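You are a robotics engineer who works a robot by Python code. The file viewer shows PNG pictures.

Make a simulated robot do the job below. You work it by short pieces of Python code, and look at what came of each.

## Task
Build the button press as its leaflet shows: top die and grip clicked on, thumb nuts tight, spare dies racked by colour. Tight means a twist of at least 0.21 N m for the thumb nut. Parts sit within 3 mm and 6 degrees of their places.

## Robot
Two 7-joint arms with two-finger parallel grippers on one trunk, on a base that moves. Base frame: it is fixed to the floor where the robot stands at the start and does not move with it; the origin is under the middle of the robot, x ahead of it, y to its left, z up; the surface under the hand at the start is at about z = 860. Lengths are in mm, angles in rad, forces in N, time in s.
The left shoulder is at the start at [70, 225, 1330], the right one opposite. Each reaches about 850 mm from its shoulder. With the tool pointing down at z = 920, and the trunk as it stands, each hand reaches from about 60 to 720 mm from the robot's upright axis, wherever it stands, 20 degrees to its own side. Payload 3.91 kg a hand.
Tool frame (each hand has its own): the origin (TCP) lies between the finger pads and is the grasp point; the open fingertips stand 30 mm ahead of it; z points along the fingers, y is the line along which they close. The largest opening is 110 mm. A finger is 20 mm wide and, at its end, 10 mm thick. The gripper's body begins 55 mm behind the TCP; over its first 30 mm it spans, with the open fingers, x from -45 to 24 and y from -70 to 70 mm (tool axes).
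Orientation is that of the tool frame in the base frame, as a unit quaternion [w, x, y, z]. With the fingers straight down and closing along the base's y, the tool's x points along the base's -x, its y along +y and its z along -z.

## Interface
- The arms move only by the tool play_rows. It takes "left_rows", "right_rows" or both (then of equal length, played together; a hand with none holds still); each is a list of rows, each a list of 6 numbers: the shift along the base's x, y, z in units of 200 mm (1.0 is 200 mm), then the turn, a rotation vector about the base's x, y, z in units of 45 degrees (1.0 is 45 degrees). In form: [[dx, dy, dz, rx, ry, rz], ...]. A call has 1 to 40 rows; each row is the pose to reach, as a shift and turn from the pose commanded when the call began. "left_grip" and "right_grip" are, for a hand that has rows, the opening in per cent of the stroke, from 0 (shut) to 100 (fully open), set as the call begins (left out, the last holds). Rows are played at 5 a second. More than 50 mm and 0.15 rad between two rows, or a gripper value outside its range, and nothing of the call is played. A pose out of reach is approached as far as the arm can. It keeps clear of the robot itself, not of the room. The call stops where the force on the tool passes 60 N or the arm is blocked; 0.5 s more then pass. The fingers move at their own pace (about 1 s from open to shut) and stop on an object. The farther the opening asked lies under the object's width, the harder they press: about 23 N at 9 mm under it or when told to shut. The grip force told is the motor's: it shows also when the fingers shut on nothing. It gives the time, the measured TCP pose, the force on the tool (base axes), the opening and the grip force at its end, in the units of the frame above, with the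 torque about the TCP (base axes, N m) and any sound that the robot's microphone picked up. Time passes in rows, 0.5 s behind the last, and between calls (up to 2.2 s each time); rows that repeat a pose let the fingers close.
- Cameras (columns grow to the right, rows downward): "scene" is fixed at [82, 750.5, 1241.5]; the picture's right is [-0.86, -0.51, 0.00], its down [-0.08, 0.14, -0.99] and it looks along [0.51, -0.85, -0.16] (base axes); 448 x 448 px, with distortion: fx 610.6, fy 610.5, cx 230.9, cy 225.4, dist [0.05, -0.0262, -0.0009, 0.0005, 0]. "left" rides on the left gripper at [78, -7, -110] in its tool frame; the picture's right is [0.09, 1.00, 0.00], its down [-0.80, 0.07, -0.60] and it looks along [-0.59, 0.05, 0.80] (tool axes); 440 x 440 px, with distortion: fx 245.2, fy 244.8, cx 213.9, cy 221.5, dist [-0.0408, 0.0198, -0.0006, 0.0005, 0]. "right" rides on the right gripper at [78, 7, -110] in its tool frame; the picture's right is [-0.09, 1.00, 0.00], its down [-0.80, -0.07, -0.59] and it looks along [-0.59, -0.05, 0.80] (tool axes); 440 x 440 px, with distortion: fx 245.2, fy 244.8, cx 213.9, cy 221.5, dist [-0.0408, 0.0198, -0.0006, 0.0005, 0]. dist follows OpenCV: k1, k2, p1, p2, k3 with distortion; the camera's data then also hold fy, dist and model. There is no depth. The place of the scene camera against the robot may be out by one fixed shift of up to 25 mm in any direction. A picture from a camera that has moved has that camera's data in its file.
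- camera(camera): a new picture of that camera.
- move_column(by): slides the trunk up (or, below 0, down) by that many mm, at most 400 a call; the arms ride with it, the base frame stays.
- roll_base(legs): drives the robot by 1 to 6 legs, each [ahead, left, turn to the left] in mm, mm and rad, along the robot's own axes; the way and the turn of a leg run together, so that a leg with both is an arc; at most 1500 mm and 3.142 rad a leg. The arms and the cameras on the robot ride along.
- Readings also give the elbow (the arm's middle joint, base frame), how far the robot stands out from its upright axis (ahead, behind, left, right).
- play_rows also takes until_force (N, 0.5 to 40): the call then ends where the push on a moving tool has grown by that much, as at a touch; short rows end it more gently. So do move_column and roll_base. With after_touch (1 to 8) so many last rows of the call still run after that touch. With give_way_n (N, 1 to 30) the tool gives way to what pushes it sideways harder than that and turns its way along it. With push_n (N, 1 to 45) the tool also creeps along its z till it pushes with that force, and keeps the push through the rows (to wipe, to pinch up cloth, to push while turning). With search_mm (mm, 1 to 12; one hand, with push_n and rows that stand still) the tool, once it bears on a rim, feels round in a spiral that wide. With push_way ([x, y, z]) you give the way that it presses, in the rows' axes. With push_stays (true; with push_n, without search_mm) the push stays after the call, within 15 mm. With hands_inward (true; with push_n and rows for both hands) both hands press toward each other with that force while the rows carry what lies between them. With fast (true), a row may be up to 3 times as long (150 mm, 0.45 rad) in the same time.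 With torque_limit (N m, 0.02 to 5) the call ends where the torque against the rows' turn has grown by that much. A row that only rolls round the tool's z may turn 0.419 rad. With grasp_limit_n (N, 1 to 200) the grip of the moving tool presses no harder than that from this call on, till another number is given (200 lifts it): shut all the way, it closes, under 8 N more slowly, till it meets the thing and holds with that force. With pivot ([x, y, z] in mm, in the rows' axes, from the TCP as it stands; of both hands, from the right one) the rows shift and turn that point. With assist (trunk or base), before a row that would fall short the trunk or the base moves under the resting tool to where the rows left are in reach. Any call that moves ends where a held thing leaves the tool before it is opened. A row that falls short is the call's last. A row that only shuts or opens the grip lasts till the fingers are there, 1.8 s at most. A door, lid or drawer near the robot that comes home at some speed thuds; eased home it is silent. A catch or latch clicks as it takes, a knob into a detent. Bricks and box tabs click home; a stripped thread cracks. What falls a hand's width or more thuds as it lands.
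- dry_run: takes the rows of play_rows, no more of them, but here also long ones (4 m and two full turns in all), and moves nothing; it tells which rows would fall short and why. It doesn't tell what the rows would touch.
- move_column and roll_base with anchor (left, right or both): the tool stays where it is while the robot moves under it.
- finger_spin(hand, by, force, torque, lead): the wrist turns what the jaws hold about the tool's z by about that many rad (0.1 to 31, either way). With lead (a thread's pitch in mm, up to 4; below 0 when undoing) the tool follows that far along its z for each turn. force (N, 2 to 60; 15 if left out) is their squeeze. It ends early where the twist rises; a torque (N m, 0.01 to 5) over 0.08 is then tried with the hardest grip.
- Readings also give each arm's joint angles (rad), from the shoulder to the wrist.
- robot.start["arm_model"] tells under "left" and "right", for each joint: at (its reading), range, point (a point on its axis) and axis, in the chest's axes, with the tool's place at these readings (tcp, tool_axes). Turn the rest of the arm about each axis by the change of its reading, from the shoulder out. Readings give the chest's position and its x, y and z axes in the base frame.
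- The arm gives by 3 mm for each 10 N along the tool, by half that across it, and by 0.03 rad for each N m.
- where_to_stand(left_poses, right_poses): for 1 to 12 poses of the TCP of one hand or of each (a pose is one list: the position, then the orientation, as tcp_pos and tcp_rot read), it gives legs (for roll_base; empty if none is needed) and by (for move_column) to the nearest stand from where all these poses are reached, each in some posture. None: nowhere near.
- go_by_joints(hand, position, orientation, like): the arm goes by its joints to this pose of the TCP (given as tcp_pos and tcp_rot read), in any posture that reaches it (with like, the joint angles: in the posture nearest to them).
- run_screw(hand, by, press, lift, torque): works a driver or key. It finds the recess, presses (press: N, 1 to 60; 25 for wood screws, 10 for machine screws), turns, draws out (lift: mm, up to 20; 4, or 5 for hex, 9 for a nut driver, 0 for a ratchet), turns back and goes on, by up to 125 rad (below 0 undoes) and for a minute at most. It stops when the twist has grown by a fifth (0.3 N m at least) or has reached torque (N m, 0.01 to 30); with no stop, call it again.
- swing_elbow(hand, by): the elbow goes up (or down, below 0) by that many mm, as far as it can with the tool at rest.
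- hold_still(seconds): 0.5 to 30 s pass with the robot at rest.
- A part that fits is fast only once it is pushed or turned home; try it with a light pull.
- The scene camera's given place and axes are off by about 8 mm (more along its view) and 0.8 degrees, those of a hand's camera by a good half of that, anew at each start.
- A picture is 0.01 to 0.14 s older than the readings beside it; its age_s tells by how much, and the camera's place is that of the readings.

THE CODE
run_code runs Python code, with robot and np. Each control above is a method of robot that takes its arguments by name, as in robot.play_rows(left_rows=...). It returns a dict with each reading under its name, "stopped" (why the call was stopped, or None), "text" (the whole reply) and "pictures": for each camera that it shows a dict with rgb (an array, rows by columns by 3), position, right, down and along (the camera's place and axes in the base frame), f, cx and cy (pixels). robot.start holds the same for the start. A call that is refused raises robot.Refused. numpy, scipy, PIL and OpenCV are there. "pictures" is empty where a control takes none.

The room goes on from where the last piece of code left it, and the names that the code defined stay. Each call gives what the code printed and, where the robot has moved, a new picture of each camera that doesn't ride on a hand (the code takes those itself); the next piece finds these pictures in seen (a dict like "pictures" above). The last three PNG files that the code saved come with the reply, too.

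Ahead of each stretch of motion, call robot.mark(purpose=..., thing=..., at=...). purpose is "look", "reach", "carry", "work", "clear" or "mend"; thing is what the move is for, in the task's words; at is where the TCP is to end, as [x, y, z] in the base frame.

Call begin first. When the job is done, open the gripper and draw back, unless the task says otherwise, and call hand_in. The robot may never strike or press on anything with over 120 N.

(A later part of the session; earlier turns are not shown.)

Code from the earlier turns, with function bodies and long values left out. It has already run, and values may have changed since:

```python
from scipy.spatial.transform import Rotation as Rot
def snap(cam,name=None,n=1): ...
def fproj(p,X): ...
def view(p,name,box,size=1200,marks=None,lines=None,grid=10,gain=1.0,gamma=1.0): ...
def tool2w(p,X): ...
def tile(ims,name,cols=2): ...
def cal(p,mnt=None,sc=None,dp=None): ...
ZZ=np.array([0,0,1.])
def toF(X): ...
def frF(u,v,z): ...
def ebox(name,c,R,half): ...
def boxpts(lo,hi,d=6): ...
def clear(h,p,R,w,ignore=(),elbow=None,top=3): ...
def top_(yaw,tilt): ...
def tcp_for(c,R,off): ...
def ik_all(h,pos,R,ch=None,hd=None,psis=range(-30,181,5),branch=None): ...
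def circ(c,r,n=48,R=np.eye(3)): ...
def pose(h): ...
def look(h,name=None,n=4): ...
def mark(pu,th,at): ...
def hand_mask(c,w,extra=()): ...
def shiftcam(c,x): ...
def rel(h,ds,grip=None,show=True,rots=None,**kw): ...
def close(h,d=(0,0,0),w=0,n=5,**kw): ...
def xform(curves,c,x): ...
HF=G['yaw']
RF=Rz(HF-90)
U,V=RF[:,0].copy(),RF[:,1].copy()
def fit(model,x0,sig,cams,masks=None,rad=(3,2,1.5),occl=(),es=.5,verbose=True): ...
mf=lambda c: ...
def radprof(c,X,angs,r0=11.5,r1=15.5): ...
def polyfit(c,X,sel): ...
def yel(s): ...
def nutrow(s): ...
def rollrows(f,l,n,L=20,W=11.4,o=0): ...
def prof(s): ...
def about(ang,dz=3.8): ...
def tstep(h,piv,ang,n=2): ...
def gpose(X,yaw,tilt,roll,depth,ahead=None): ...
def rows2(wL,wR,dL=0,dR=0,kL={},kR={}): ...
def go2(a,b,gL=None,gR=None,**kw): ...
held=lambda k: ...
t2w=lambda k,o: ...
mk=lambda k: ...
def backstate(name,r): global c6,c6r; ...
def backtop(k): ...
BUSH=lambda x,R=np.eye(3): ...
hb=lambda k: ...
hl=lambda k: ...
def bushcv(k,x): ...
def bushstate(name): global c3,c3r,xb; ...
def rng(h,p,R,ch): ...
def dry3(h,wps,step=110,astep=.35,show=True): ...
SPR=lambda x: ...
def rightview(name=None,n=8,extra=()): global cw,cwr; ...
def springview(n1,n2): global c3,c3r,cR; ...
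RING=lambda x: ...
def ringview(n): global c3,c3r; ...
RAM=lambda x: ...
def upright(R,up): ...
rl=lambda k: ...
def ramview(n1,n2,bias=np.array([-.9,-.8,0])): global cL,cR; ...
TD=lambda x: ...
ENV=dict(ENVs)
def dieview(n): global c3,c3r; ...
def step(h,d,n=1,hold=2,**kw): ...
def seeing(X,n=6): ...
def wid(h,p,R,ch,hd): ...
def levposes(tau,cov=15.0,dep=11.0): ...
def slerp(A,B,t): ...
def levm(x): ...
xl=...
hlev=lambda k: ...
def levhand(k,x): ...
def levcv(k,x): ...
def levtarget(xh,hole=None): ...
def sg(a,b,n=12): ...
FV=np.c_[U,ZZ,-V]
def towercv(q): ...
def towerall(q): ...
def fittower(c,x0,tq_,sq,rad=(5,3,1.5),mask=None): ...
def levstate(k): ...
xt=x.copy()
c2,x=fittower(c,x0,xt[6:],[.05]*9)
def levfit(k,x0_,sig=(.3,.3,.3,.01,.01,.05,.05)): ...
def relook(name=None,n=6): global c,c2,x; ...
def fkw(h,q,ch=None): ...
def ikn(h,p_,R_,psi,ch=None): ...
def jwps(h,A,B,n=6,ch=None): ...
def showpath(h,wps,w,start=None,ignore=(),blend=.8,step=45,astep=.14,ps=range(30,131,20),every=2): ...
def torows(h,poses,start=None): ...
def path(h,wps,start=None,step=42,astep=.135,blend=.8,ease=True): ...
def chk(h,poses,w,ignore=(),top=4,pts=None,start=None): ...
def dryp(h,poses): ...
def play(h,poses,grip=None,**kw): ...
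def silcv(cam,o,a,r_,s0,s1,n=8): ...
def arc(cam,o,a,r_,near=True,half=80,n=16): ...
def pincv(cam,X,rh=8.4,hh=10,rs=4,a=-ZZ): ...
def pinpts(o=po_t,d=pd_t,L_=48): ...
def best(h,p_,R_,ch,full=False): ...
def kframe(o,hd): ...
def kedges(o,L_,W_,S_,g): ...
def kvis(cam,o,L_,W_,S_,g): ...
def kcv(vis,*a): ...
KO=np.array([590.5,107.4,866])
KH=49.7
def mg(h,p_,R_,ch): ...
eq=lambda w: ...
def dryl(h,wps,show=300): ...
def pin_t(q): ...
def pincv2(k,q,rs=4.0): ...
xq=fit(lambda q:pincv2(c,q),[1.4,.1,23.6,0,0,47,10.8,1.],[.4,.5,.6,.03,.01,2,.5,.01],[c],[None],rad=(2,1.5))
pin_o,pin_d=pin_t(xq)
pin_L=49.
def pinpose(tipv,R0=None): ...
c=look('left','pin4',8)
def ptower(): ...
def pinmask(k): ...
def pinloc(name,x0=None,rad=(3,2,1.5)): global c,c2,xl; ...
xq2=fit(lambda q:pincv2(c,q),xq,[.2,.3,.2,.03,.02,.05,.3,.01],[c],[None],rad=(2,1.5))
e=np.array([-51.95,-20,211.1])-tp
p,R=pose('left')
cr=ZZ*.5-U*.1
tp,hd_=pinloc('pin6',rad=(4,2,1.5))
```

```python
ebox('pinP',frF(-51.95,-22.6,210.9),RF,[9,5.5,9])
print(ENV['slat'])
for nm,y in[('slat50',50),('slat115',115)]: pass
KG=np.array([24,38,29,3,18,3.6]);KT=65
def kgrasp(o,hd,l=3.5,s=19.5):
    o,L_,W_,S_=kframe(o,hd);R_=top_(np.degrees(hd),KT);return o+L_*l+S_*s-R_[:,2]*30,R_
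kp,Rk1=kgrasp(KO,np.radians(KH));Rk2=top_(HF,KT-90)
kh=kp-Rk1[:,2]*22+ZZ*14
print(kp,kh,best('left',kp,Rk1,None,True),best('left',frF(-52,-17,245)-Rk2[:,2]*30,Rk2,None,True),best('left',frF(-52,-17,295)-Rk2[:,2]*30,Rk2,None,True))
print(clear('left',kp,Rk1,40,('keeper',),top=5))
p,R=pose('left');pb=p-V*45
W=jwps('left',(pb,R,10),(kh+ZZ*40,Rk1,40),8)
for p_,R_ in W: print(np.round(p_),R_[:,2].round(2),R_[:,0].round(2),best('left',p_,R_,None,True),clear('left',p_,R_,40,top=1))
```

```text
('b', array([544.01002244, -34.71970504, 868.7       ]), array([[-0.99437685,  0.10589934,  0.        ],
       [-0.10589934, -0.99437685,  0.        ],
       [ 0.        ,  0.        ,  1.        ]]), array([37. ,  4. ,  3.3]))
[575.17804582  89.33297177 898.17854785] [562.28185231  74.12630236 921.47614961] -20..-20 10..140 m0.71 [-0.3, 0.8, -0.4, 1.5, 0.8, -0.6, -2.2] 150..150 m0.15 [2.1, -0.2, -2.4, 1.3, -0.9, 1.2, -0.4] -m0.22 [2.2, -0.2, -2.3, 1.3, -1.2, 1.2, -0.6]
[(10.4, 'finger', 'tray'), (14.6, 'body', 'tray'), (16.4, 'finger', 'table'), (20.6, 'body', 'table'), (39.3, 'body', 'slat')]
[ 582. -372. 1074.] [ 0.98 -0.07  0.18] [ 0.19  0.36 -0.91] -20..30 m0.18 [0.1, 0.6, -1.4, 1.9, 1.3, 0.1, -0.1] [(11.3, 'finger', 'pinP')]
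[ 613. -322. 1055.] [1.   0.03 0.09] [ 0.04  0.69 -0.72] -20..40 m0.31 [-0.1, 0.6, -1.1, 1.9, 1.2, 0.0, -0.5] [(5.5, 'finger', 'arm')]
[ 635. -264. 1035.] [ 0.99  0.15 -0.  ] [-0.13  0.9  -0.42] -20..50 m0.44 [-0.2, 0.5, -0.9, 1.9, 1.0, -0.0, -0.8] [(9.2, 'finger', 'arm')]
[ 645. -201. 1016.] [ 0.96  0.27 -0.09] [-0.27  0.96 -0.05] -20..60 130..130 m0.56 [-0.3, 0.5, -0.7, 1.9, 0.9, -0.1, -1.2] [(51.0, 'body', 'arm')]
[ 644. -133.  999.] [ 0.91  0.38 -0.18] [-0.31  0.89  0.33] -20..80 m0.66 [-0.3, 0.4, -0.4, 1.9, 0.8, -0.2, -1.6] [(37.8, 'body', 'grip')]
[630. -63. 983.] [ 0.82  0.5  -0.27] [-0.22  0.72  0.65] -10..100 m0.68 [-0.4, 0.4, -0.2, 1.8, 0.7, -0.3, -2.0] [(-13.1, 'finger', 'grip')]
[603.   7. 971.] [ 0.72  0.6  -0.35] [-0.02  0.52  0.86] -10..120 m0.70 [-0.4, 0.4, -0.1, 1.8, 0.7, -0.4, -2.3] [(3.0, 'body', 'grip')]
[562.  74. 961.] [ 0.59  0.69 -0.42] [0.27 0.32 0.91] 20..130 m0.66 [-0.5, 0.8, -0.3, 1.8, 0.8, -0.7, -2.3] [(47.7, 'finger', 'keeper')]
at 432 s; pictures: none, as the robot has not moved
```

```python
wk=[([548,-345,1092],W[0][1]),([585,-270,1092],W[2][1]),([625,-160,1085],W[4][1]),([625,-30,1065],W[5][1]),([580,70,1010],W[6][1]),(kh+ZZ*30,Rk1)]
P1=[(p-V*d,R) for d in(5,17,33)]
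PK=P1+path('left',[(pb,R)]+wk,start=P1[-1],blend=.7)+[(kh+ZZ*12,Rk1),(kh,Rk1)]
chk('left',PK[2:],40,start=PK[1],top=6);dryp('left',PK)
Rk2=top_(HF,-22);kpl=frF(-52,-17,245)-Rk2[:,2]*30;khv=kpl+ZZ*55
for s in ik_all('left',khv,Rk2,psis=range(120,171,5)): print(s[0],s[1].round(2).tolist(),round(s[2],2),s[3].round())
W2=jwps('left',(kp+ZZ*60,Rk1,100),(khv,Rk2,150),8)
for p_,R_ in W2: print(np.round(p_),R_[:,2].round(2),R_[:,0].round(2),best('left',p_,R_,None,True),clear('left',p_,R_,24,top=1))
dryl('left',[(pb,R)]+wk+[(kp,Rk1),(kp+ZZ*60,Rk1)]+W2+[(kpl,Rk2)],500)
```

```text
29 clear [(17.1, 'finger', 'pinP', [566.0, -416.0, 1092.0]), (17.1, 'finger', 'shelf', [566.0, -416.0, 1092.0]), (20.7, 'finger', 'keeper', [562.0, 74.0, 921.0]), (24.0, 'finger', 'earF', [566.0, -416.0, 1092.0]), (33.7, 'finger', 'tray', [562.0, 74.0, 921.0]), (37.9, 'body', 'tray', [562.0, 74.0, 921.0])]
every row is in reach
150 [2.13, -0.1, -2.17, 1.28, -1.4, 1.04, -0.68] 0.07 [ 498. -258. 1527.]
155 [2.19, -0.12, -2.26, 1.34, -1.23, 1.12, -0.57] 0.23 [ 488. -263. 1543.]
160 [2.27, -0.14, -2.35, 1.4, -1.0, 1.19, -0.42] 0.21 [ 476. -269. 1559.]
165 [2.35, -0.17, -2.46, 1.46, -0.7, 1.24, -0.2] 0.1 [ 462. -277. 1575.]
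[674. -42. 933.] [ 0.8   0.35 -0.49] [0.33 0.44 0.84] 0..120 m0.86 [0.6, 1.1, -1.5, 1.6, 0.6, -0.7, -1.4] [(-14.1, 'body', 'grip')]
[ 748. -206.  947.] [ 0.87 -0.1  -0.48] [0.47 0.48 0.74] -20..120 m0.92 [0.8, 0.9, -1.6, 1.6, 0.4, -0.5, -1.3] [(21.4, 'finger', 'yellow')]
[ 769. -366.  989.] [ 0.72 -0.53 -0.44] [0.67 0.36 0.65] -20..120 m0.97 [0.5, 0.6, -1.0, 1.5, -0.2, -0.2, -1.6] [(-8.7, 'wrist', 'arm')]
[ 739. -485. 1032.] [ 0.39 -0.79 -0.47] [0.83 0.07 0.56] -20..120 m0.95 [1.0, 0.6, -1.5, 1.5, -0.3, 0.1, -1.3] [(2.1, 'body', 'tower')]
[ 687. -538. 1060.] [ 0.01 -0.79 -0.61] [ 0.87 -0.29  0.4 ] 30..130 m0.79 [1.3, 0.4, -1.6, 1.4, -0.6, 0.3, -1.1] [(-1.5, 'body', 'earB')]
[ 649. -525. 1084.] [-0.25 -0.56 -0.79] [ 0.84 -0.54  0.11] 80..140 m0.62 [1.6, 0.2, -1.8, 1.4, -0.8, 0.6, -1.0] [(2.9, 'finger', 'stub')]
[ 636. -476. 1131.] [-0.36 -0.22 -0.91] [ 0.84 -0.49 -0.21] 120..150 m0.36 [1.9, 0.1, -2.0, 1.3, -1.1, 0.8, -0.8] [(-5.9, 'finger', 'lever')]
[ 633. -427. 1209.] [-0.37  0.06 -0.93] [ 0.92 -0.15 -0.37] 150..150 m0.21 [2.3, -0.1, -2.4, 1.4, -1.0, 1.2, -0.4] [(42.3, 'finger', 'st3')]
18 every row is in reach
at 432 s; pictures: scene
```

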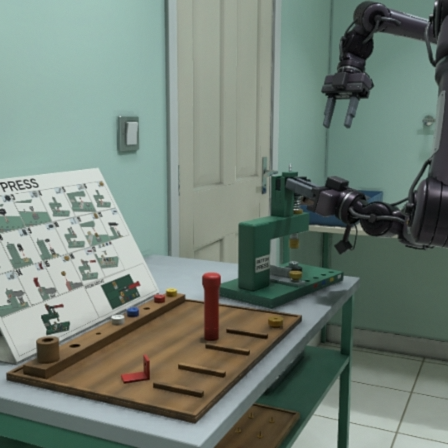

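```python
mark('clear','pin',pb)
r=rel('left',[-V*.5]*4,grip=28)
c=look('left','pin7',4)
p,R=pose('left');P1=[(p-V*d,R) for d in(5,17,33)]
PK=P1+path('left',[(pb,R)]+wk,start=P1[-1],blend=.7)+[(kh+ZZ*12,Rk1),(kh,Rk1)]
if r['left_gripper_width']>22 and dryp('left',PK):
    mark('reach','keeper',kp);r=play('left',PK,grip=40);print(r['left_elbow'])
    cK=look('left','kp1',8)
    vis=kvis(cK['position'],*kframe(KO,np.radians(KH)),KG)
    tile([view(c,None,(160,110,260,210),900,grid=10,gamma=.7),view(cK,None,(130,80,290,240),900,grid=10,gamma=.8,lines=[fproj(cK,q) for q in kcv(vis,*kframe(KO,np.radians(KH)),KG)])],'a.png',2)
```

```text
t=433.5 stop=None left p=[ 588.25325325 -419.71808643 1090.99970297] z=[ 0.952 -0.163  0.259] x=[ 0.256 -0.041 -0.966] F=[-0.4, 0.3, 0.3] M=[-0.03, 0.02, 0.0] w=28.6 gf=0.1 q=[0.0, 0.46, -1.31, 1.86, 1.12, 0.23, 0.2]
  >> left joints allow a turn about the tool's z of: [3.316, -3.316]
every row is in reach
t=440.5 stop=None left p=[561.99041852  73.09710682 921.55575979] z=[ 0.59   0.683 -0.43 ] x=[0.276 0.33  0.903] F=[-0.4, 0.2, 0.0] M=[0.03, -0.01, 0.01] w=40.5 gf=0.1 q=[-0.18, 1.06, -0.81, 1.63, 0.91, -0.82, -1.91]
  >> left joints allow a turn about the tool's z of: [1.396, -5.236]
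[201.2, 19.0, 1222.9]
at 441 s; pictures: scene, a.png
```

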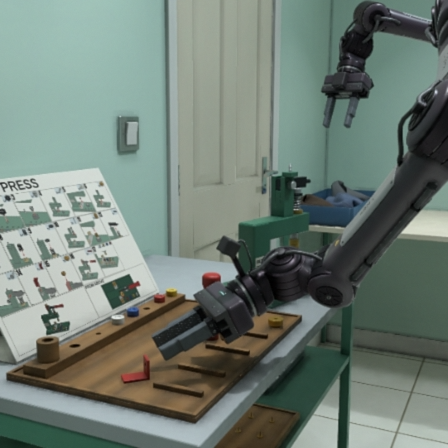

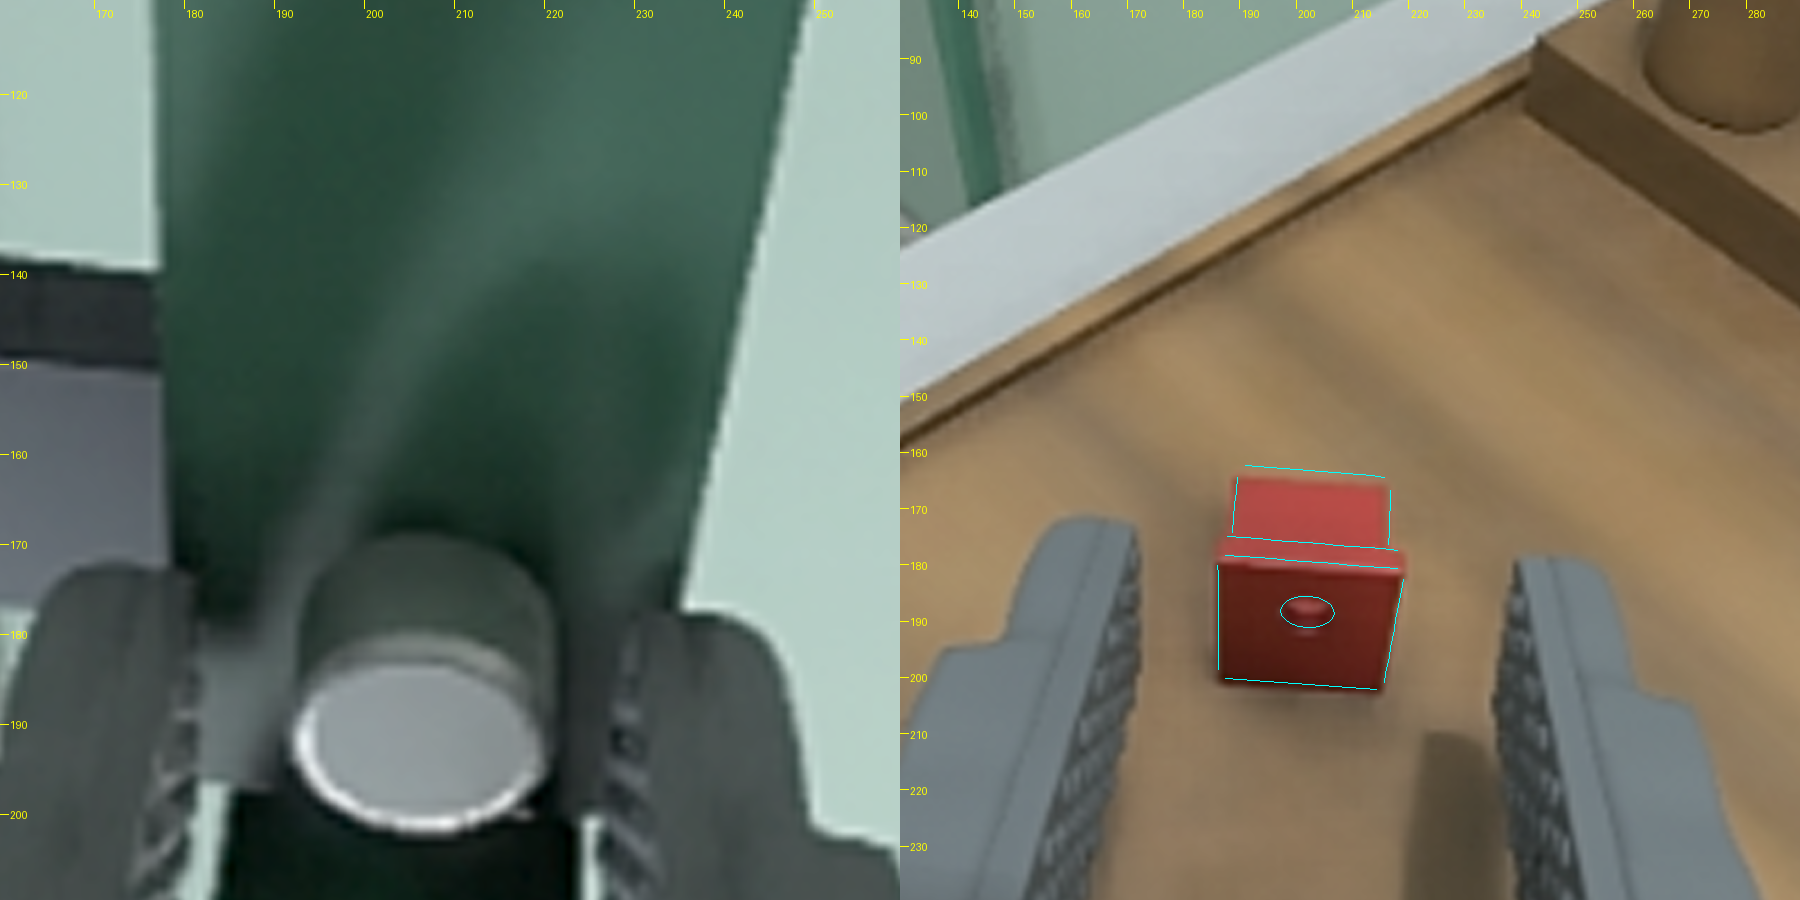

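```python
def kfit(k,x0,sig,w,rad=((3,2),(1.5,)),verbose=True):
    x0=np.array(x0,float);x=x0.copy()
    for i,rd in enumerate(rad):
        vis=kvis(k['position'],*kframe(x[:3],x[3]),x[4:])
        x=fit(lambda q:kcv(vis,*kframe(q[:3],q[3]),q[4:]),np.r_[x[:2],x0[2],x[3],x0[4:]] if i else x0,sig,[k],[hand_mask(k,w)],rad=rd,verbose=verbose and i==len(rad)-1)
    return x,vis
for sz in(.1,3):
    xk,vis=kfit(cK,np.r_[KO,np.radians(KH),24,36,29,3,18,3.6],[3,3,sz,.05,.1,2,1,.2,1,.2],40.5)
print(np.degrees(xk[3]))
view(cK,'a.png',(170,150,235,215),900,grid=10,gamma=.7,lines=[fproj(cK,q) for q in kcv(vis,*kframe(xk[:3],xk[3]),xk[4:])])
```

```text
fit n 86 med 0.15 x [589.814 106.852 865.998   0.882  23.987  36.863  28.601   2.998  17.836   3.622] sd [0.208 0.218 0.1   0.011 0.095 0.441 0.433 0.197 0.57  0.18 ]
fit n 83 med 0.12 x [590.088 107.164 865.409   0.881  23.993  36.931  28.709   3.028  18.128   3.605] sd [0.679 0.776 1.546 0.011 0.097 0.558 0.494 0.198 0.594 0.184]
50.50495846782685
at 441 s; pictures: a.png
```

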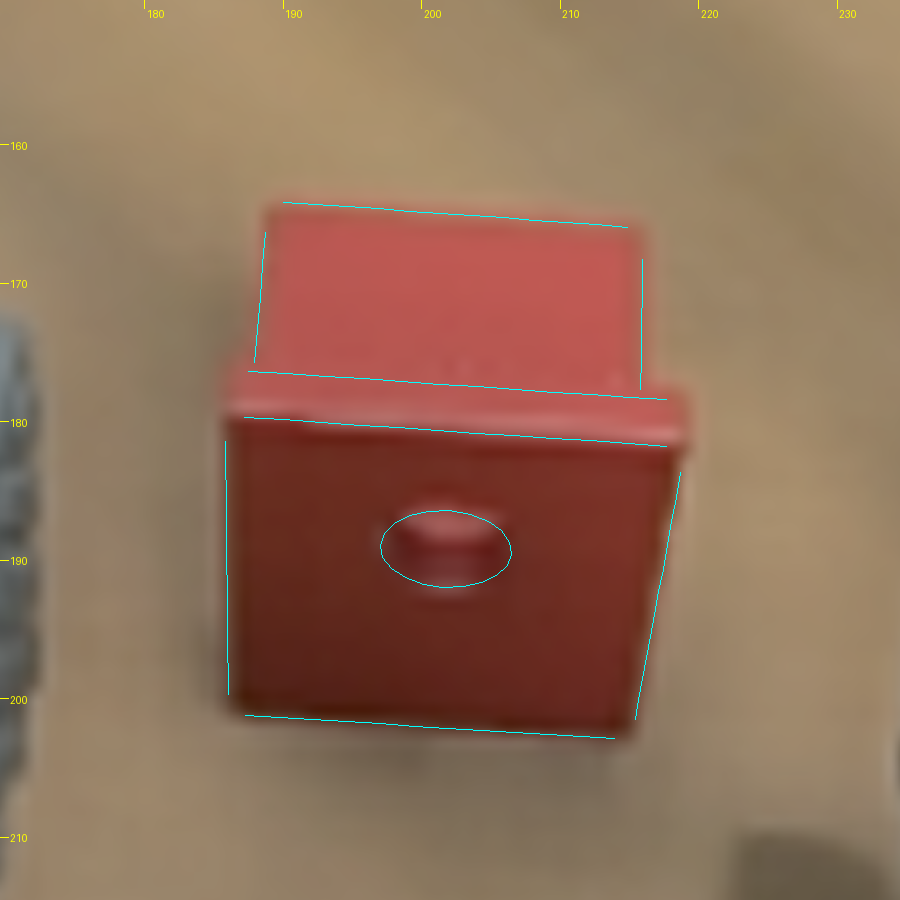

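```python
KG=np.array([24,37,28.7,3,18,3.6])
kp,Rk1=kgrasp(np.array([590.0,107.0,865.7]),np.radians(50.3),l=3.5,s=19.0)
p,R=pose('left');tg=kp+(p-cK['tcp']);d=tg-p;print(d);mark('reach','keeper',tg)
r=play('left',[(p+d*t,slerp(R,Rk1,min(1,t*2))) for t in(.25,.6,.88,1,1)],grip=33)
cK=look('left','kp2',8)
xk,vis=kfit(cK,np.r_[590,107,865.7,np.radians(50.3),KG],[3,3,1.5,.05,.05,.3,.3,.1,.3,.1],33)
o,L_,W_,S_=kframe(xk[:3],xk[3]);print('tip in keeper (l,w,s)',(t2w(cK,[0,0,30])-o)@np.c_[L_,W_,S_],'yaw',np.degrees(cK['R'][:,1]@L_))
view(cK,'a.png',(150,150,260,240),1000,grid=10,gamma=.7,lines=[fproj(cK,q) for q in kcv(vis,*kframe(xk[:3],xk[3]),xk[4:])])
```

```text
[ 12.38085525  16.14403843 -24.12913186]
t=441.6 stop=None left p=[574.7393527   89.83187873 896.91705037] z=[ 0.573  0.703 -0.422] x=[0.27  0.324 0.907] F=[-0.5, 0.0, 0.9] M=[-0.02, 0.01, 0.0] w=33.5 gf=0.1 q=[-0.11, 0.98, -0.81, 1.49, 0.85, -0.77, -1.89]
  >> left joints allow a turn about the tool's z of: [2.094, -5.061]
fit n 88 med 0.2 x [589.198 107.882 864.78    0.884  23.992  36.965  28.713   3.007  18.105   3.605] sd [0.4   0.484 0.861 0.009 0.049 0.241 0.238 0.098 0.256 0.094]
tip in keeper (l,w,s) [ 3.83943978 -0.36661006 19.12333429] yaw 0.049461480117509185
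at 442 s; pictures: scene, a.png
```

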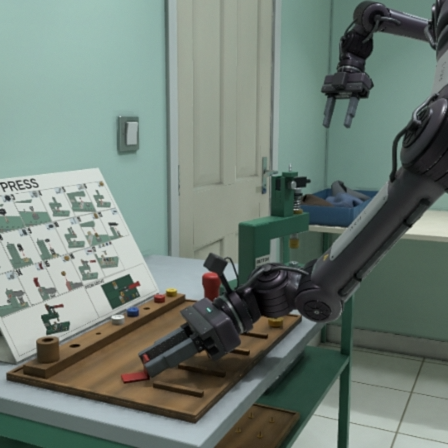

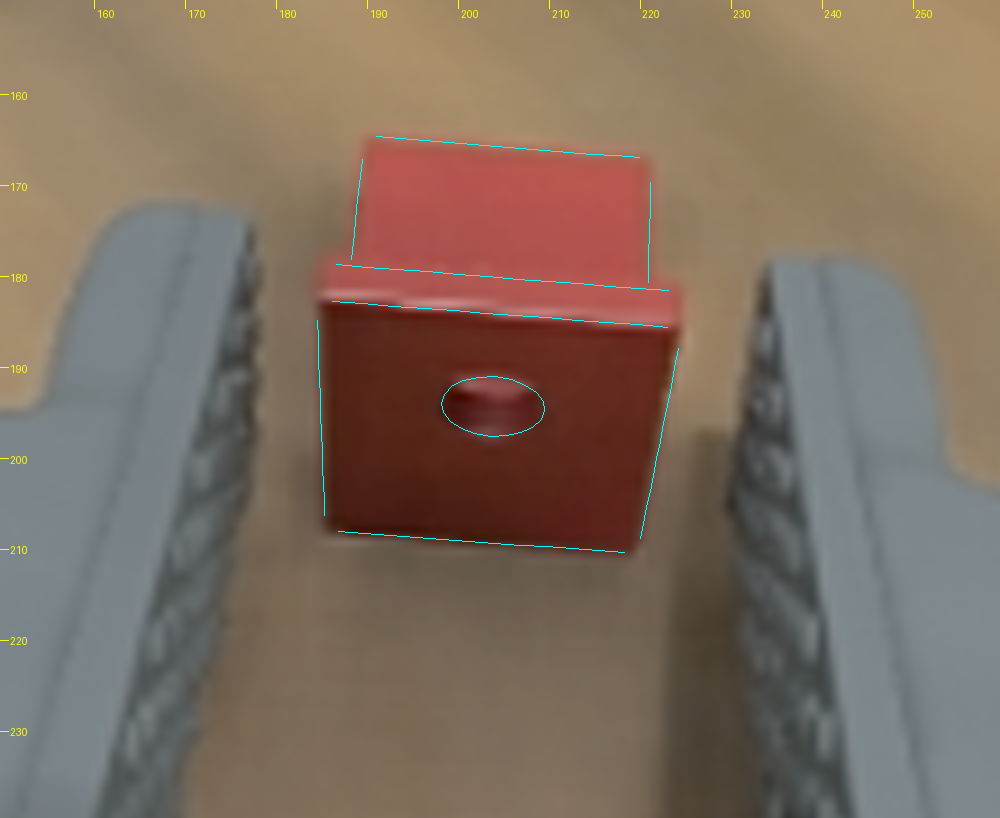

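```python
r=close('left',(0,0,0),0,5)
cK=look('left','kp3',8)
xk,vis=kfit(cK,np.r_[xk[:4],KG],[2,2,1.,.05,.05,.3,.3,.1,.3,.1],24)
o,L_,W_,S_=kframe(xk[:3],xk[3]);print('tip in keeper (l,w,s)',(t2w(cK,[0,0,30])-o)@np.c_[L_,W_,S_],'yaw',np.degrees(cK['R'][:,1]@L_))
ko_t=cK['R'].T@(o-cK['tcp']);kA_t=cK['R'].T@np.c_[L_,W_,S_]
view(cK,'a.png',(150,150,260,240),1000,grid=10,gamma=.7,lines=[fproj(cK,q) for q in kcv(vis,*kframe(xk[:3],xk[3]),xk[4:])])
ENV.pop('keeper',None)
def kpts(o=None,A=None):
    o=ko_t if o is None else o;A=kA_t if A is None else A
    return o+np.vstack([boxpts((0,-12,0),(37,12,3),4),boxpts((0,-12,0),(3,12,29),4)])@A.T
def kplace(z,pitch=3,o=None,A=None):
    """hole's underside over the stud at height z; pitch: hand leans less by so many degrees"""
    o=ko_t if o is None else o;A=kA_t if A is None else A
    B=np.c_[-ZZ,np.cross(V,-ZZ),V];R_=Rot.from_rotvec(U*np.radians(pitch)).as_matrix()@B@A.T
    return tcp_for(frF(-52,-18.5,z),R_,o+A@[3,0,18]),R_
for pt in(0,3,-3):
    khv,Rk2=kplace(272,pt);print(pt,khv.round(),Rk2[:,2].round(3),[(s[0],round(s[2],2)) for s in ik_all('left',khv,Rk2,psis=range(120,171,5))])
```

```text
t=443.4 stop=None left p=[574.37606277  90.04237984 896.540315  ] z=[ 0.573  0.702 -0.423] x=[0.271 0.325 0.906] F=[0.0, 0.0, 0.6] M=[0.0, 0.04, 0.02] w=23.1 gf=23.0 q=[-0.11, 0.98, -0.81, 1.49, 0.85, -0.77, -1.89]
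  >> left joints allow a turn about the tool's z of: [2.094, -5.061]
fit n 50 med 0.14 x [589.444 107.607 864.924   0.9    24.     37.033  28.748   2.996  17.941   3.605] sd [0.437 0.499 0.822 0.014 0.05  0.241 0.251 0.098 0.262 0.095]
tip in keeper (l,w,s) [ 3.81154003  0.36187186 18.58369741] yaw -0.9290913298797917
0 [ 633. -427. 1180.] [-0.419  0.054 -0.906] [(150, 0.05), (155, 0.22), (160, 0.18), (165, 0.06)]
3 [ 632. -426. 1181.] [-0.372  0.047 -0.927] [(145, 0.08), (150, 0.23), (155, 0.26), (160, 0.16), (165, 0.06)]
-3 [ 634. -427. 1179.] [-0.466  0.062 -0.883] [(160, 0.16), (165, 0.09)]
at 443 s; pictures: scene, a.png
```

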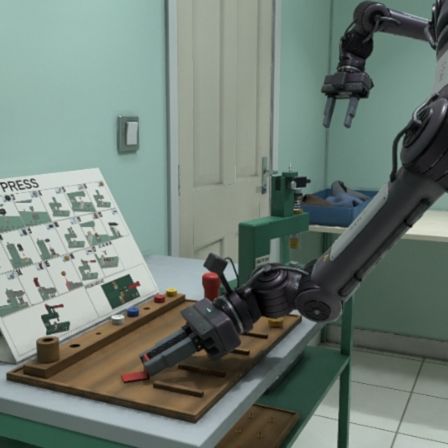

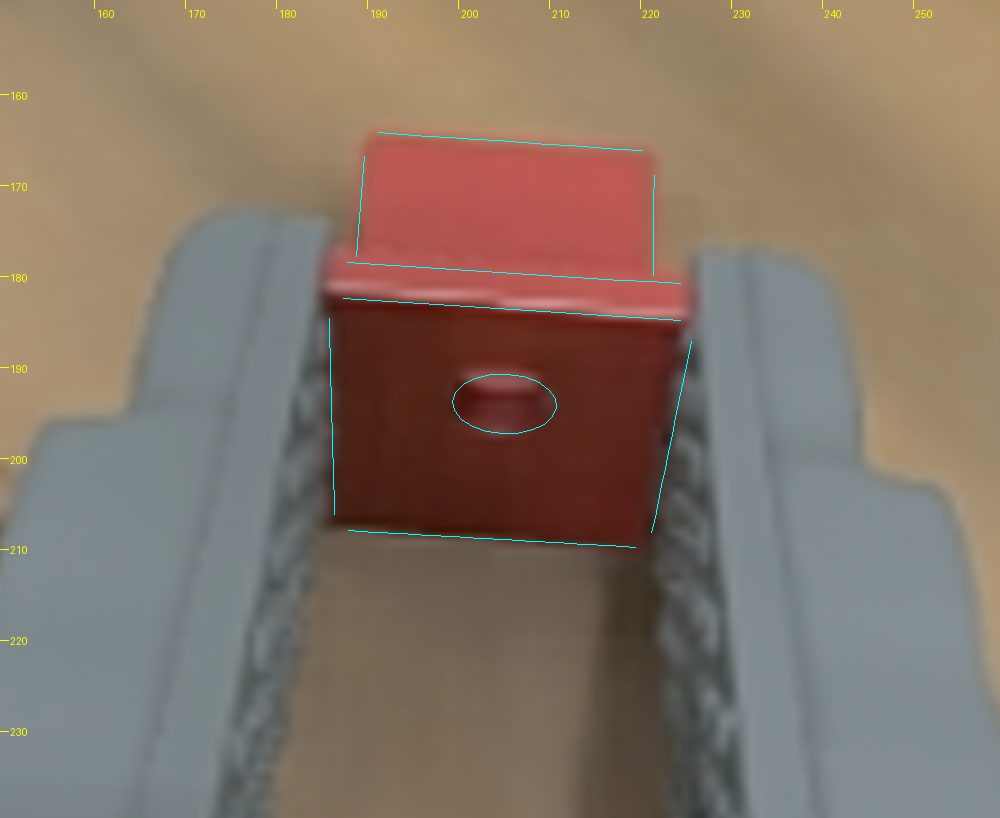

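```python
khv,Rk2=kplace(281,3)
p,R=pose('left')
wc=[(p+ZZ*70+[8,0,0],R),([630,40,1045],top_(35,58)),([670,-80,1110],top_(15,45)),([672,-220,1170],top_(-2,25)),([645,-350,1208],top_(-8,0)),(khv-U*20+ZZ*18,top_(-8.5,-17)),(khv+ZZ*12,Rk2)]
showpath('left',wc,24,ps=range(50,161,20),every=3)
P1=[(p+ZZ*6,R),(p+ZZ*22,R)]
PC=P1+path('left',wc,start=P1[-1],blend=.6)+[(khv+ZZ*4,Rk2),(khv,Rk2)]
chk('left',PC[2:],24,start=PC[1],top=6,pts=kpts());dryp('left',PC+[(khv-ZZ*36,Rk2)])
```

```text
[591.  81. 978.] 20..120  [(50, 0.6, -0.6, -2.5, 86), (70, 0.7, -0.8, -2.2, 87), (90, 0.7, -0.9, -1.9, 89), (110, 0.7, -1.0, -1.6, 92)] [(45.3, 'body', 'grip')]
[ 642.    5. 1064.] -20..-20 10..100  [(50, -0.1, -0.9, -2.2, 167), (70, -0.1, -0.9, -1.9, 167), (90, -0.1, -0.9, -1.5, 167)] [(84.7, 'body', 'grip')]
[ 670. -107. 1122.] 50..110  [(50, -1.4, -1.0, -1.3, 252), (70, -1.2, -0.8, -1.1, 252), (90, -1.0, -0.7, -1.0, 252), (110, -0.8, -0.6, -0.8, 253)] [(136.9, 'finger', 'grip')]
[ 669. -228. 1172.] 100..130  [(110, -1.2, -0.1, -0.6, 245)] [(128.6, 'finger', 'arm')]
[ 647. -343. 1205.] 120..150  [] [(70.9, 'finger', 'st3')]
[ 632. -426. 1202.] 150..150  [] [(34.7, 'finger', 'st3')]
20 clear [(7.9, 'held', 'st3', [634.0, -412.0, 1206.0]), (8.4, 'held', 'shelf', [632.0, -426.0, 1190.0]), (22.5, 'held', 'earF', [632.0, -426.0, 1190.0]), (24.0, 'finger', 'st3', [632.0, -426.0, 1190.0]), (26.6, 'held', 'pinP', [632.0, -426.0, 1190.0]), (27.9, 'held', 'tray', [575.0, 90.0, 925.0])]
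every row is in reach
at 443 s; pictures: scene
```

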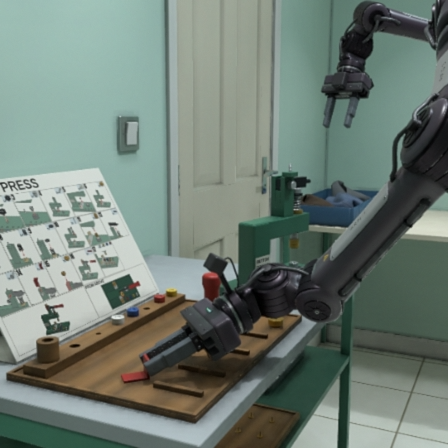

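```python
wc=[(p+ZZ*70+[8,0,0],R),([630,40,1045],top_(35,58)),([670,-80,1112],top_(15,45)),([670,-220,1175],top_(-2,25)),([640,-345,1218],top_(-8,-2)),(khv-U*22+ZZ*32-V*4,top_(-8.5,-18)),(khv+ZZ*22,Rk2)]
PC=P1+path('left',wc,start=P1[-1],blend=.6)+[(khv+ZZ*10,Rk2),(khv+ZZ*3,Rk2),(khv,Rk2)]
chk('left',PC[2:],24,start=PC[1],top=4,pts=kpts())
if dryp('left',PC+[(khv-ZZ*36,Rk2)]):
    mark('carry','keeper',khv);r=play('left',PC);print(r['left_elbow'])
    c=look('left','kp4',10)
    def kw(k): 
        A=k['R']@kA_t;return (t2w(k,ko_t),A[:,0],A[:,1],A[:,2])
    vis=kvis(c['position'],*kw(c),KG)
    tile([view(c,None,(0,0,440,440),900,grid=20,gamma=.7),view(c,None,(150,90,270,230),900,grid=10,gamma=.7,lines=[fproj(c,q) for q in kcv(vis,*kw(c),KG)]+[fproj(c,sg((-52,-18.5,238),(-52,-18.5,256)))])],'a.png',2)
```

```text
22 clear [(8.4, 'held', 'shelf', [632.0, -426.0, 1190.0]), (10.2, 'held', 'st3', [632.0, -426.0, 1200.0]), (22.5, 'held', 'earF', [632.0, -426.0, 1190.0]), (24.0, 'finger', 'st3', [632.0, -426.0, 1190.0])]
every row is in reach
t=449.8 stop=None left p=[ 633.16087119 -427.11485997 1191.42051221] z=[-0.372  0.044 -0.927] x=[ 0.914 -0.158 -0.374] F=[-0.7, 0.0, -0.4] M=[-0.01, -0.02, 0.0] w=23.1 gf=22.8 q=[2.12, -0.05, -2.18, 1.37, -1.28, 1.0, -0.58]
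  >> left joints allow a turn about the tool's z of: [2.967, -3.665]
[498.7, -243.7, 1527.2]
at 450 s; pictures: scene, a.png
```

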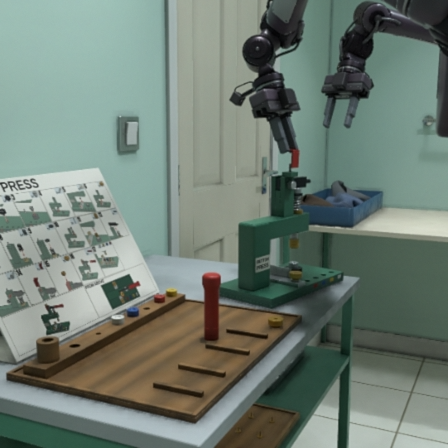

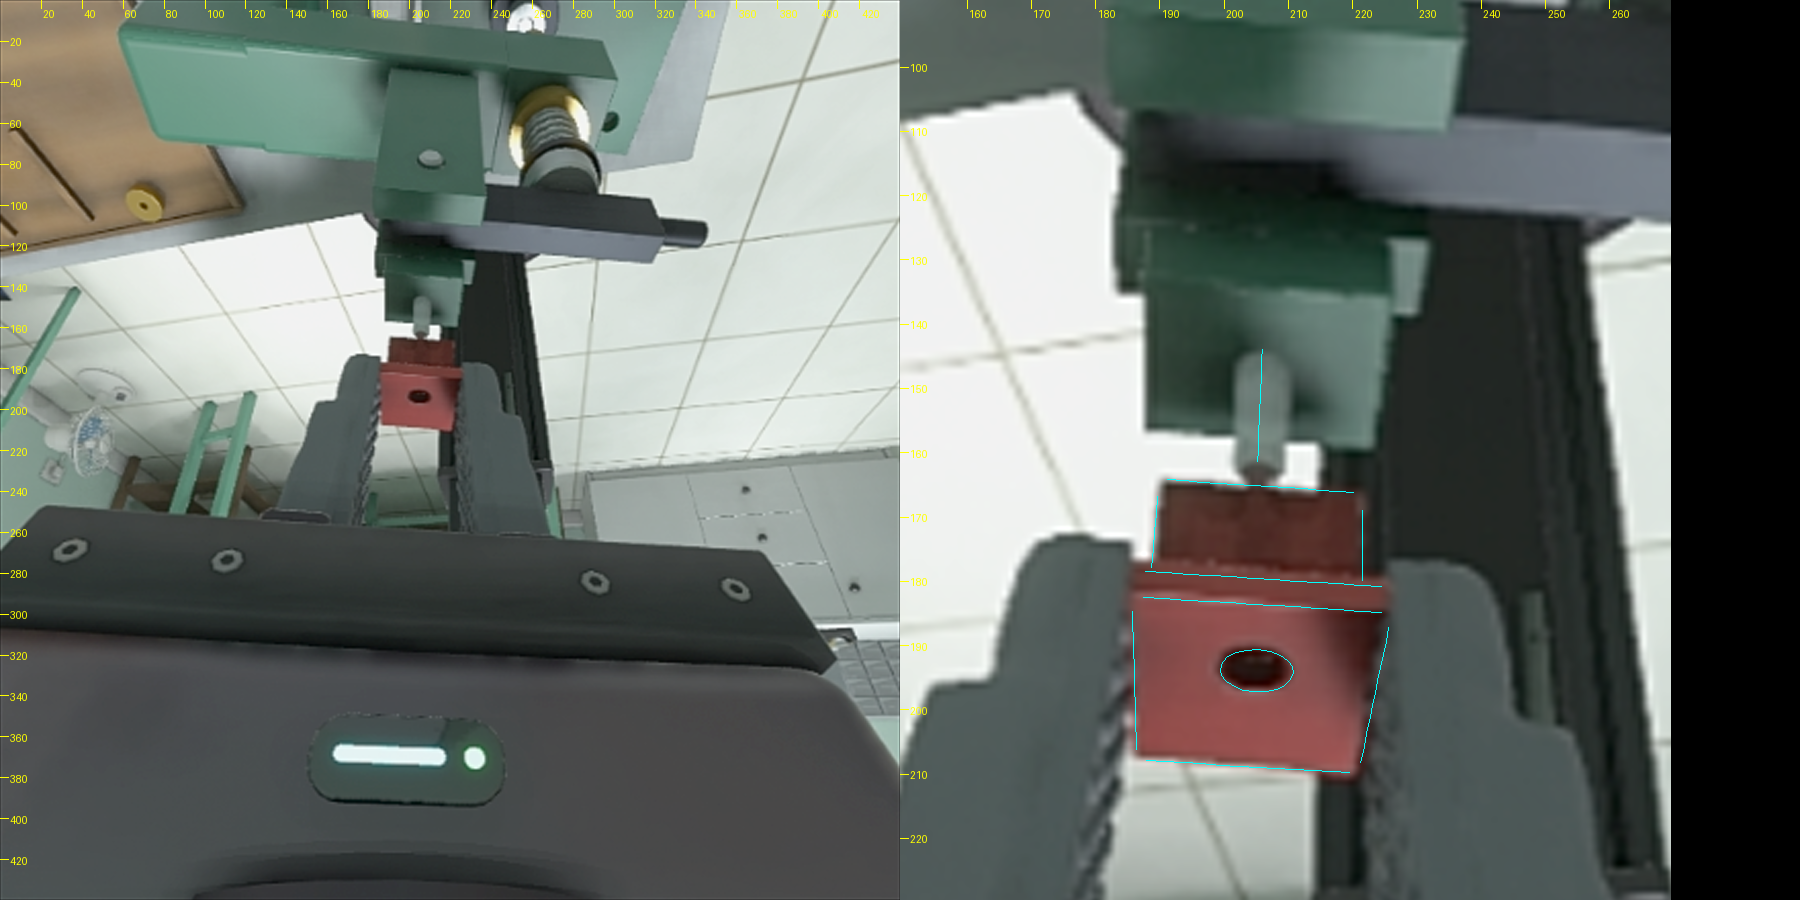

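```python
def btower(cam,q=None):
    u0,u1,vf,z0,z1=xt[6:11];vb,su,sv,st,ez,ev=(-7,-52,-18.5,256,228.5,17.1) if q is None else q
    S0=frF(su,sv,238.3)
    return [sg((u0+1,vf,z1),(u1-1,vf,z1),16),sg((u0+1,vb,z1),(u1-1,vb,z1),16),sg((u0,vf+1,z1),(u0,vb-1,z1),10),sg((u1,vf+1,z1),(u1,vb-1,z1),10),
      sg((-34,ev,146),(-34,ev,226),30),sg((-69.6,ev,146),(-69.6,ev,226),30),sg((-69,ev,ez),(-35,ev,ez),16),sg((-69,-vb,ez),(-35,-vb,ez),16),sg((-69,ev,141.2),(-35,ev,141.2),16),
      sg((-175,21.7,141.2),(19,21.7,141.2),50),sg((-175,-21.7,141.2),(-75,-21.7,141.2),30),arc(cam,S0,ZZ,2.9,True,60,8),arc(cam,frF(su,sv,st-.5),ZZ,2.7,False,60,8)]+silcv(cam,S0,ZZ,2.9,3,15,8)
def kmask(k): return hand_mask(k,23.1,[tool2w(k,kpts())])
bq=np.array([-7,-52,-18.5,256,228.5,17.1])
def kloc(name,x0=None,rad=(3,2,1.5),sq=(.02,)*6):
    global c,c2,xl,bq
    if name: c=look('left',name,10)
    x_=fit(lambda q:xform(btower(c['position']+q[:3],q[6:]),c,q[:6]),np.r_[xl if x0 is None else x0,bq],[2]*3+[.004]*3+list(sq),[c],[kmask(c)],rad=rad);xl=x_[:6];c2=shiftcam(c,xl)
    h_=toF(t2w(c2,ko_t+kA_t@[3,0,18])).ravel();lt=toF(t2w(c2,ko_t+kA_t@[37,0,3])).ravel();print('hole',h_.round(2),'leg tip inner',lt.round(2),'yaw',np.degrees((c2['R']@kA_t[:,2])@U).round(2),'roll',np.degrees((c2['R']@kA_t[:,1])[2]).round(2));return h_,x_
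h_,x_=kloc(None,np.zeros(6),(4,2,1.5),(.5,.3,.4,1,.6,.4))
sc=cal(snap('scene','sc_k',16));uv=fproj(sc,frF(-52,-18.5,250)[None])[0];print(uv)
tile([view(c,None,(130,10,300,220),1000,grid=10,gamma=.7,lines=[fproj(c2,q) for q in btower(c2['position'],x_[6:])]),view(sc,None,(uv[0]-30,uv[1]-35,uv[0]+30,uv[1]+25),900,grid=10,gamma=.7)],'a.png',2)
```

```text
fit n 234 med 0.26 x [  1.605   0.032  -1.071  -0.001   0.      0.007  -6.828 -51.948 -18.788 256.    228.157  16.947] sd [0.562 0.284 0.51  0.003 0.003 0.002 0.211 0.189 0.316 1.    0.405 0.176]
hole [-51.48 -15.38 281.8 ] leg tip inner [-51.25 -28.57 247.06] yaw -0.41 roll -0.23
[290.073778   165.35735903]
at 450 s; pictures: a.png
```

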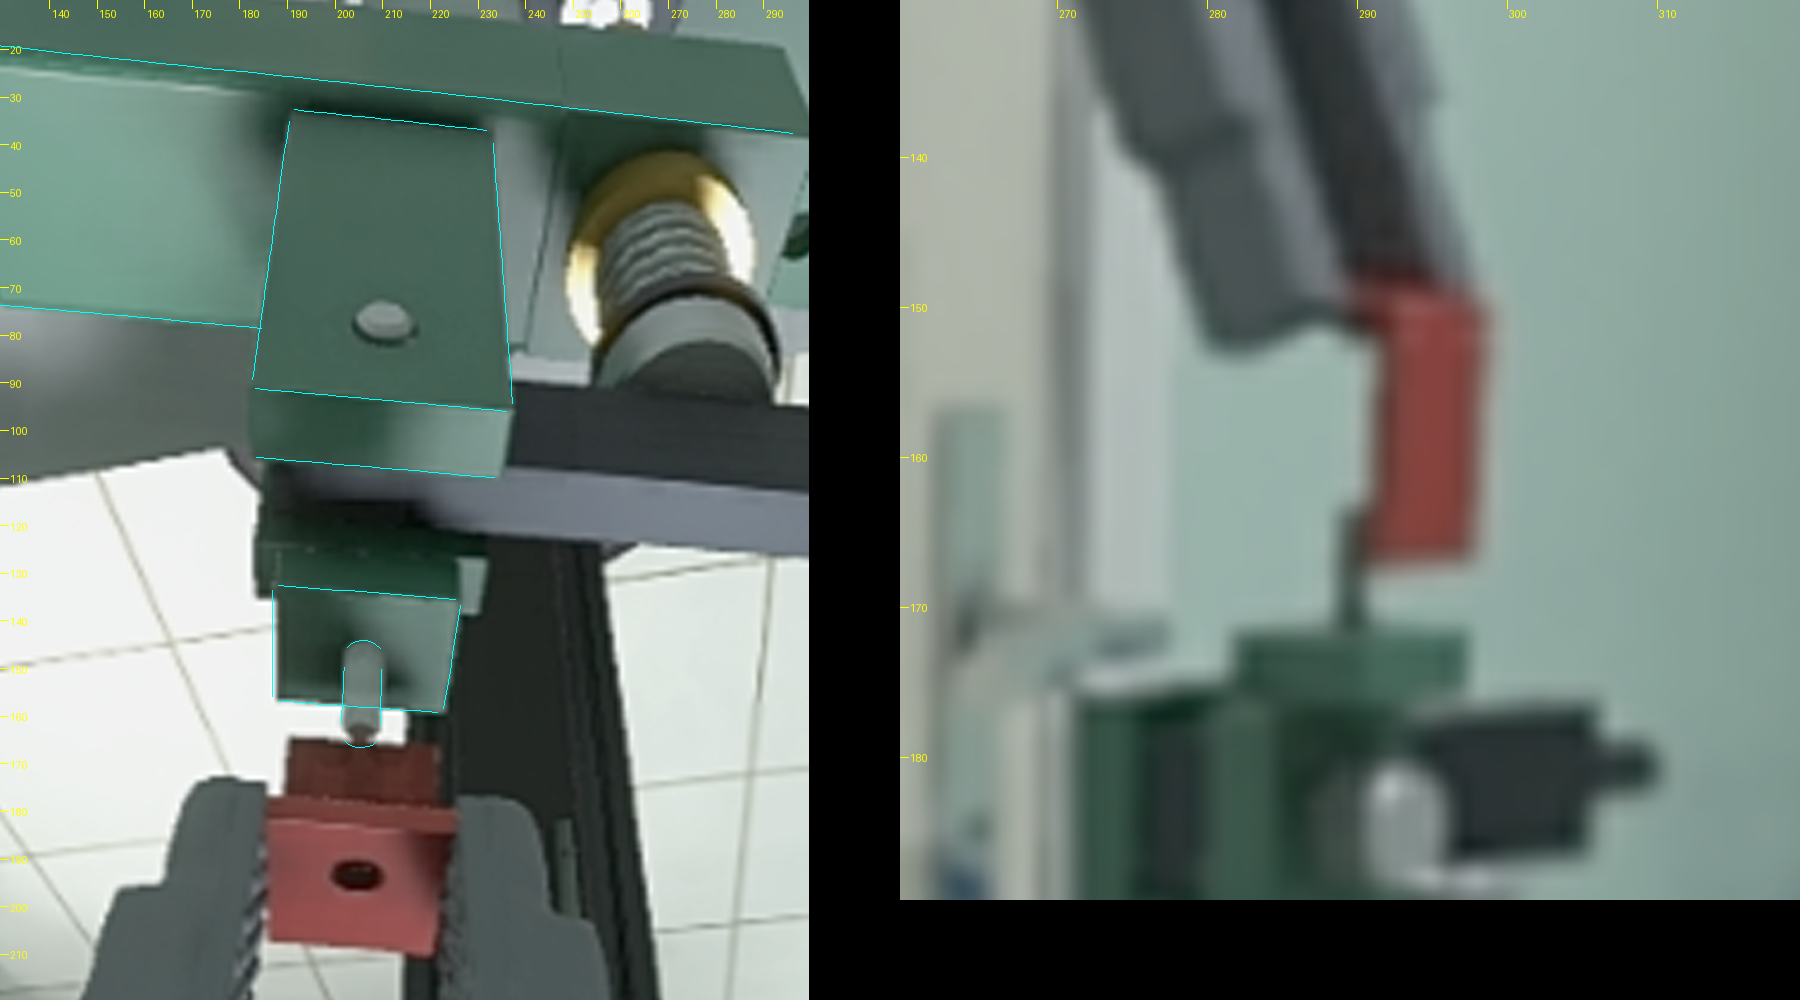

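```python
bq=x_[6:].copy();bq[2]=-18.6
p,R=pose('left');mark('carry','keeper',p-ZZ*36-V*3.3)
e=np.array([-51.95,-18.6,260])-h_;cr=U*e[0]+V*e[1]
r=rel('left',[cr*.8-ZZ*1.5,cr-ZZ*5,cr-ZZ*10,cr-ZZ*15,cr-ZZ*19,cr+ZZ*e[2],cr+ZZ*e[2]],until_force=4)
h_,x_=kloc('kp5',rad=(4,2,1.5))
sc=cal(snap('scene','sc_k2',16))
vis=kvis(c['position'],*kw(c),KG)
tile([view(c,None,(160,110,260,220),1000,grid=10,gamma=.7,lines=[fproj(c2,q) for q in btower(c2['position'],x_[6:])]+[fproj(c,q) for q in kcv(vis,*kw(c),KG)]),view(sc,None,(uv[0]-30,uv[1]-35,uv[0]+30,uv[1]+25),900,grid=10,gamma=.7)],'a.png',2)
```

```text
t=451.4 stop=None left p=[ 629.64891063 -426.15348674 1169.11651602] z=[-0.371  0.044 -0.928] x=[ 0.914 -0.157 -0.373] F=[0.3, -0.2, -0.1] M=[0.02, -0.02, 0.03] w=23.1 gf=22.8 q=[2.1, -0.05, -2.2, 1.4, -1.2, 0.98, -0.51]
  >> left joints allow a turn about the tool's z of: [2.967, -3.665]
fit n 185 med 0.29 x [  0.988   0.117  -0.626  -0.003   0.003   0.013  -6.827 -51.948 -18.6   256.    228.157  16.945] sd [0.453 0.24  0.514 0.003 0.002 0.002 0.02  0.02  0.02  0.02  0.02  0.02 ]
hole [-51.72 -19.38 259.65] leg tip inner [-51.34 -32.61 224.93] yaw -0.87 roll -0.31
at 451 s; pictures: scene, a.png
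```

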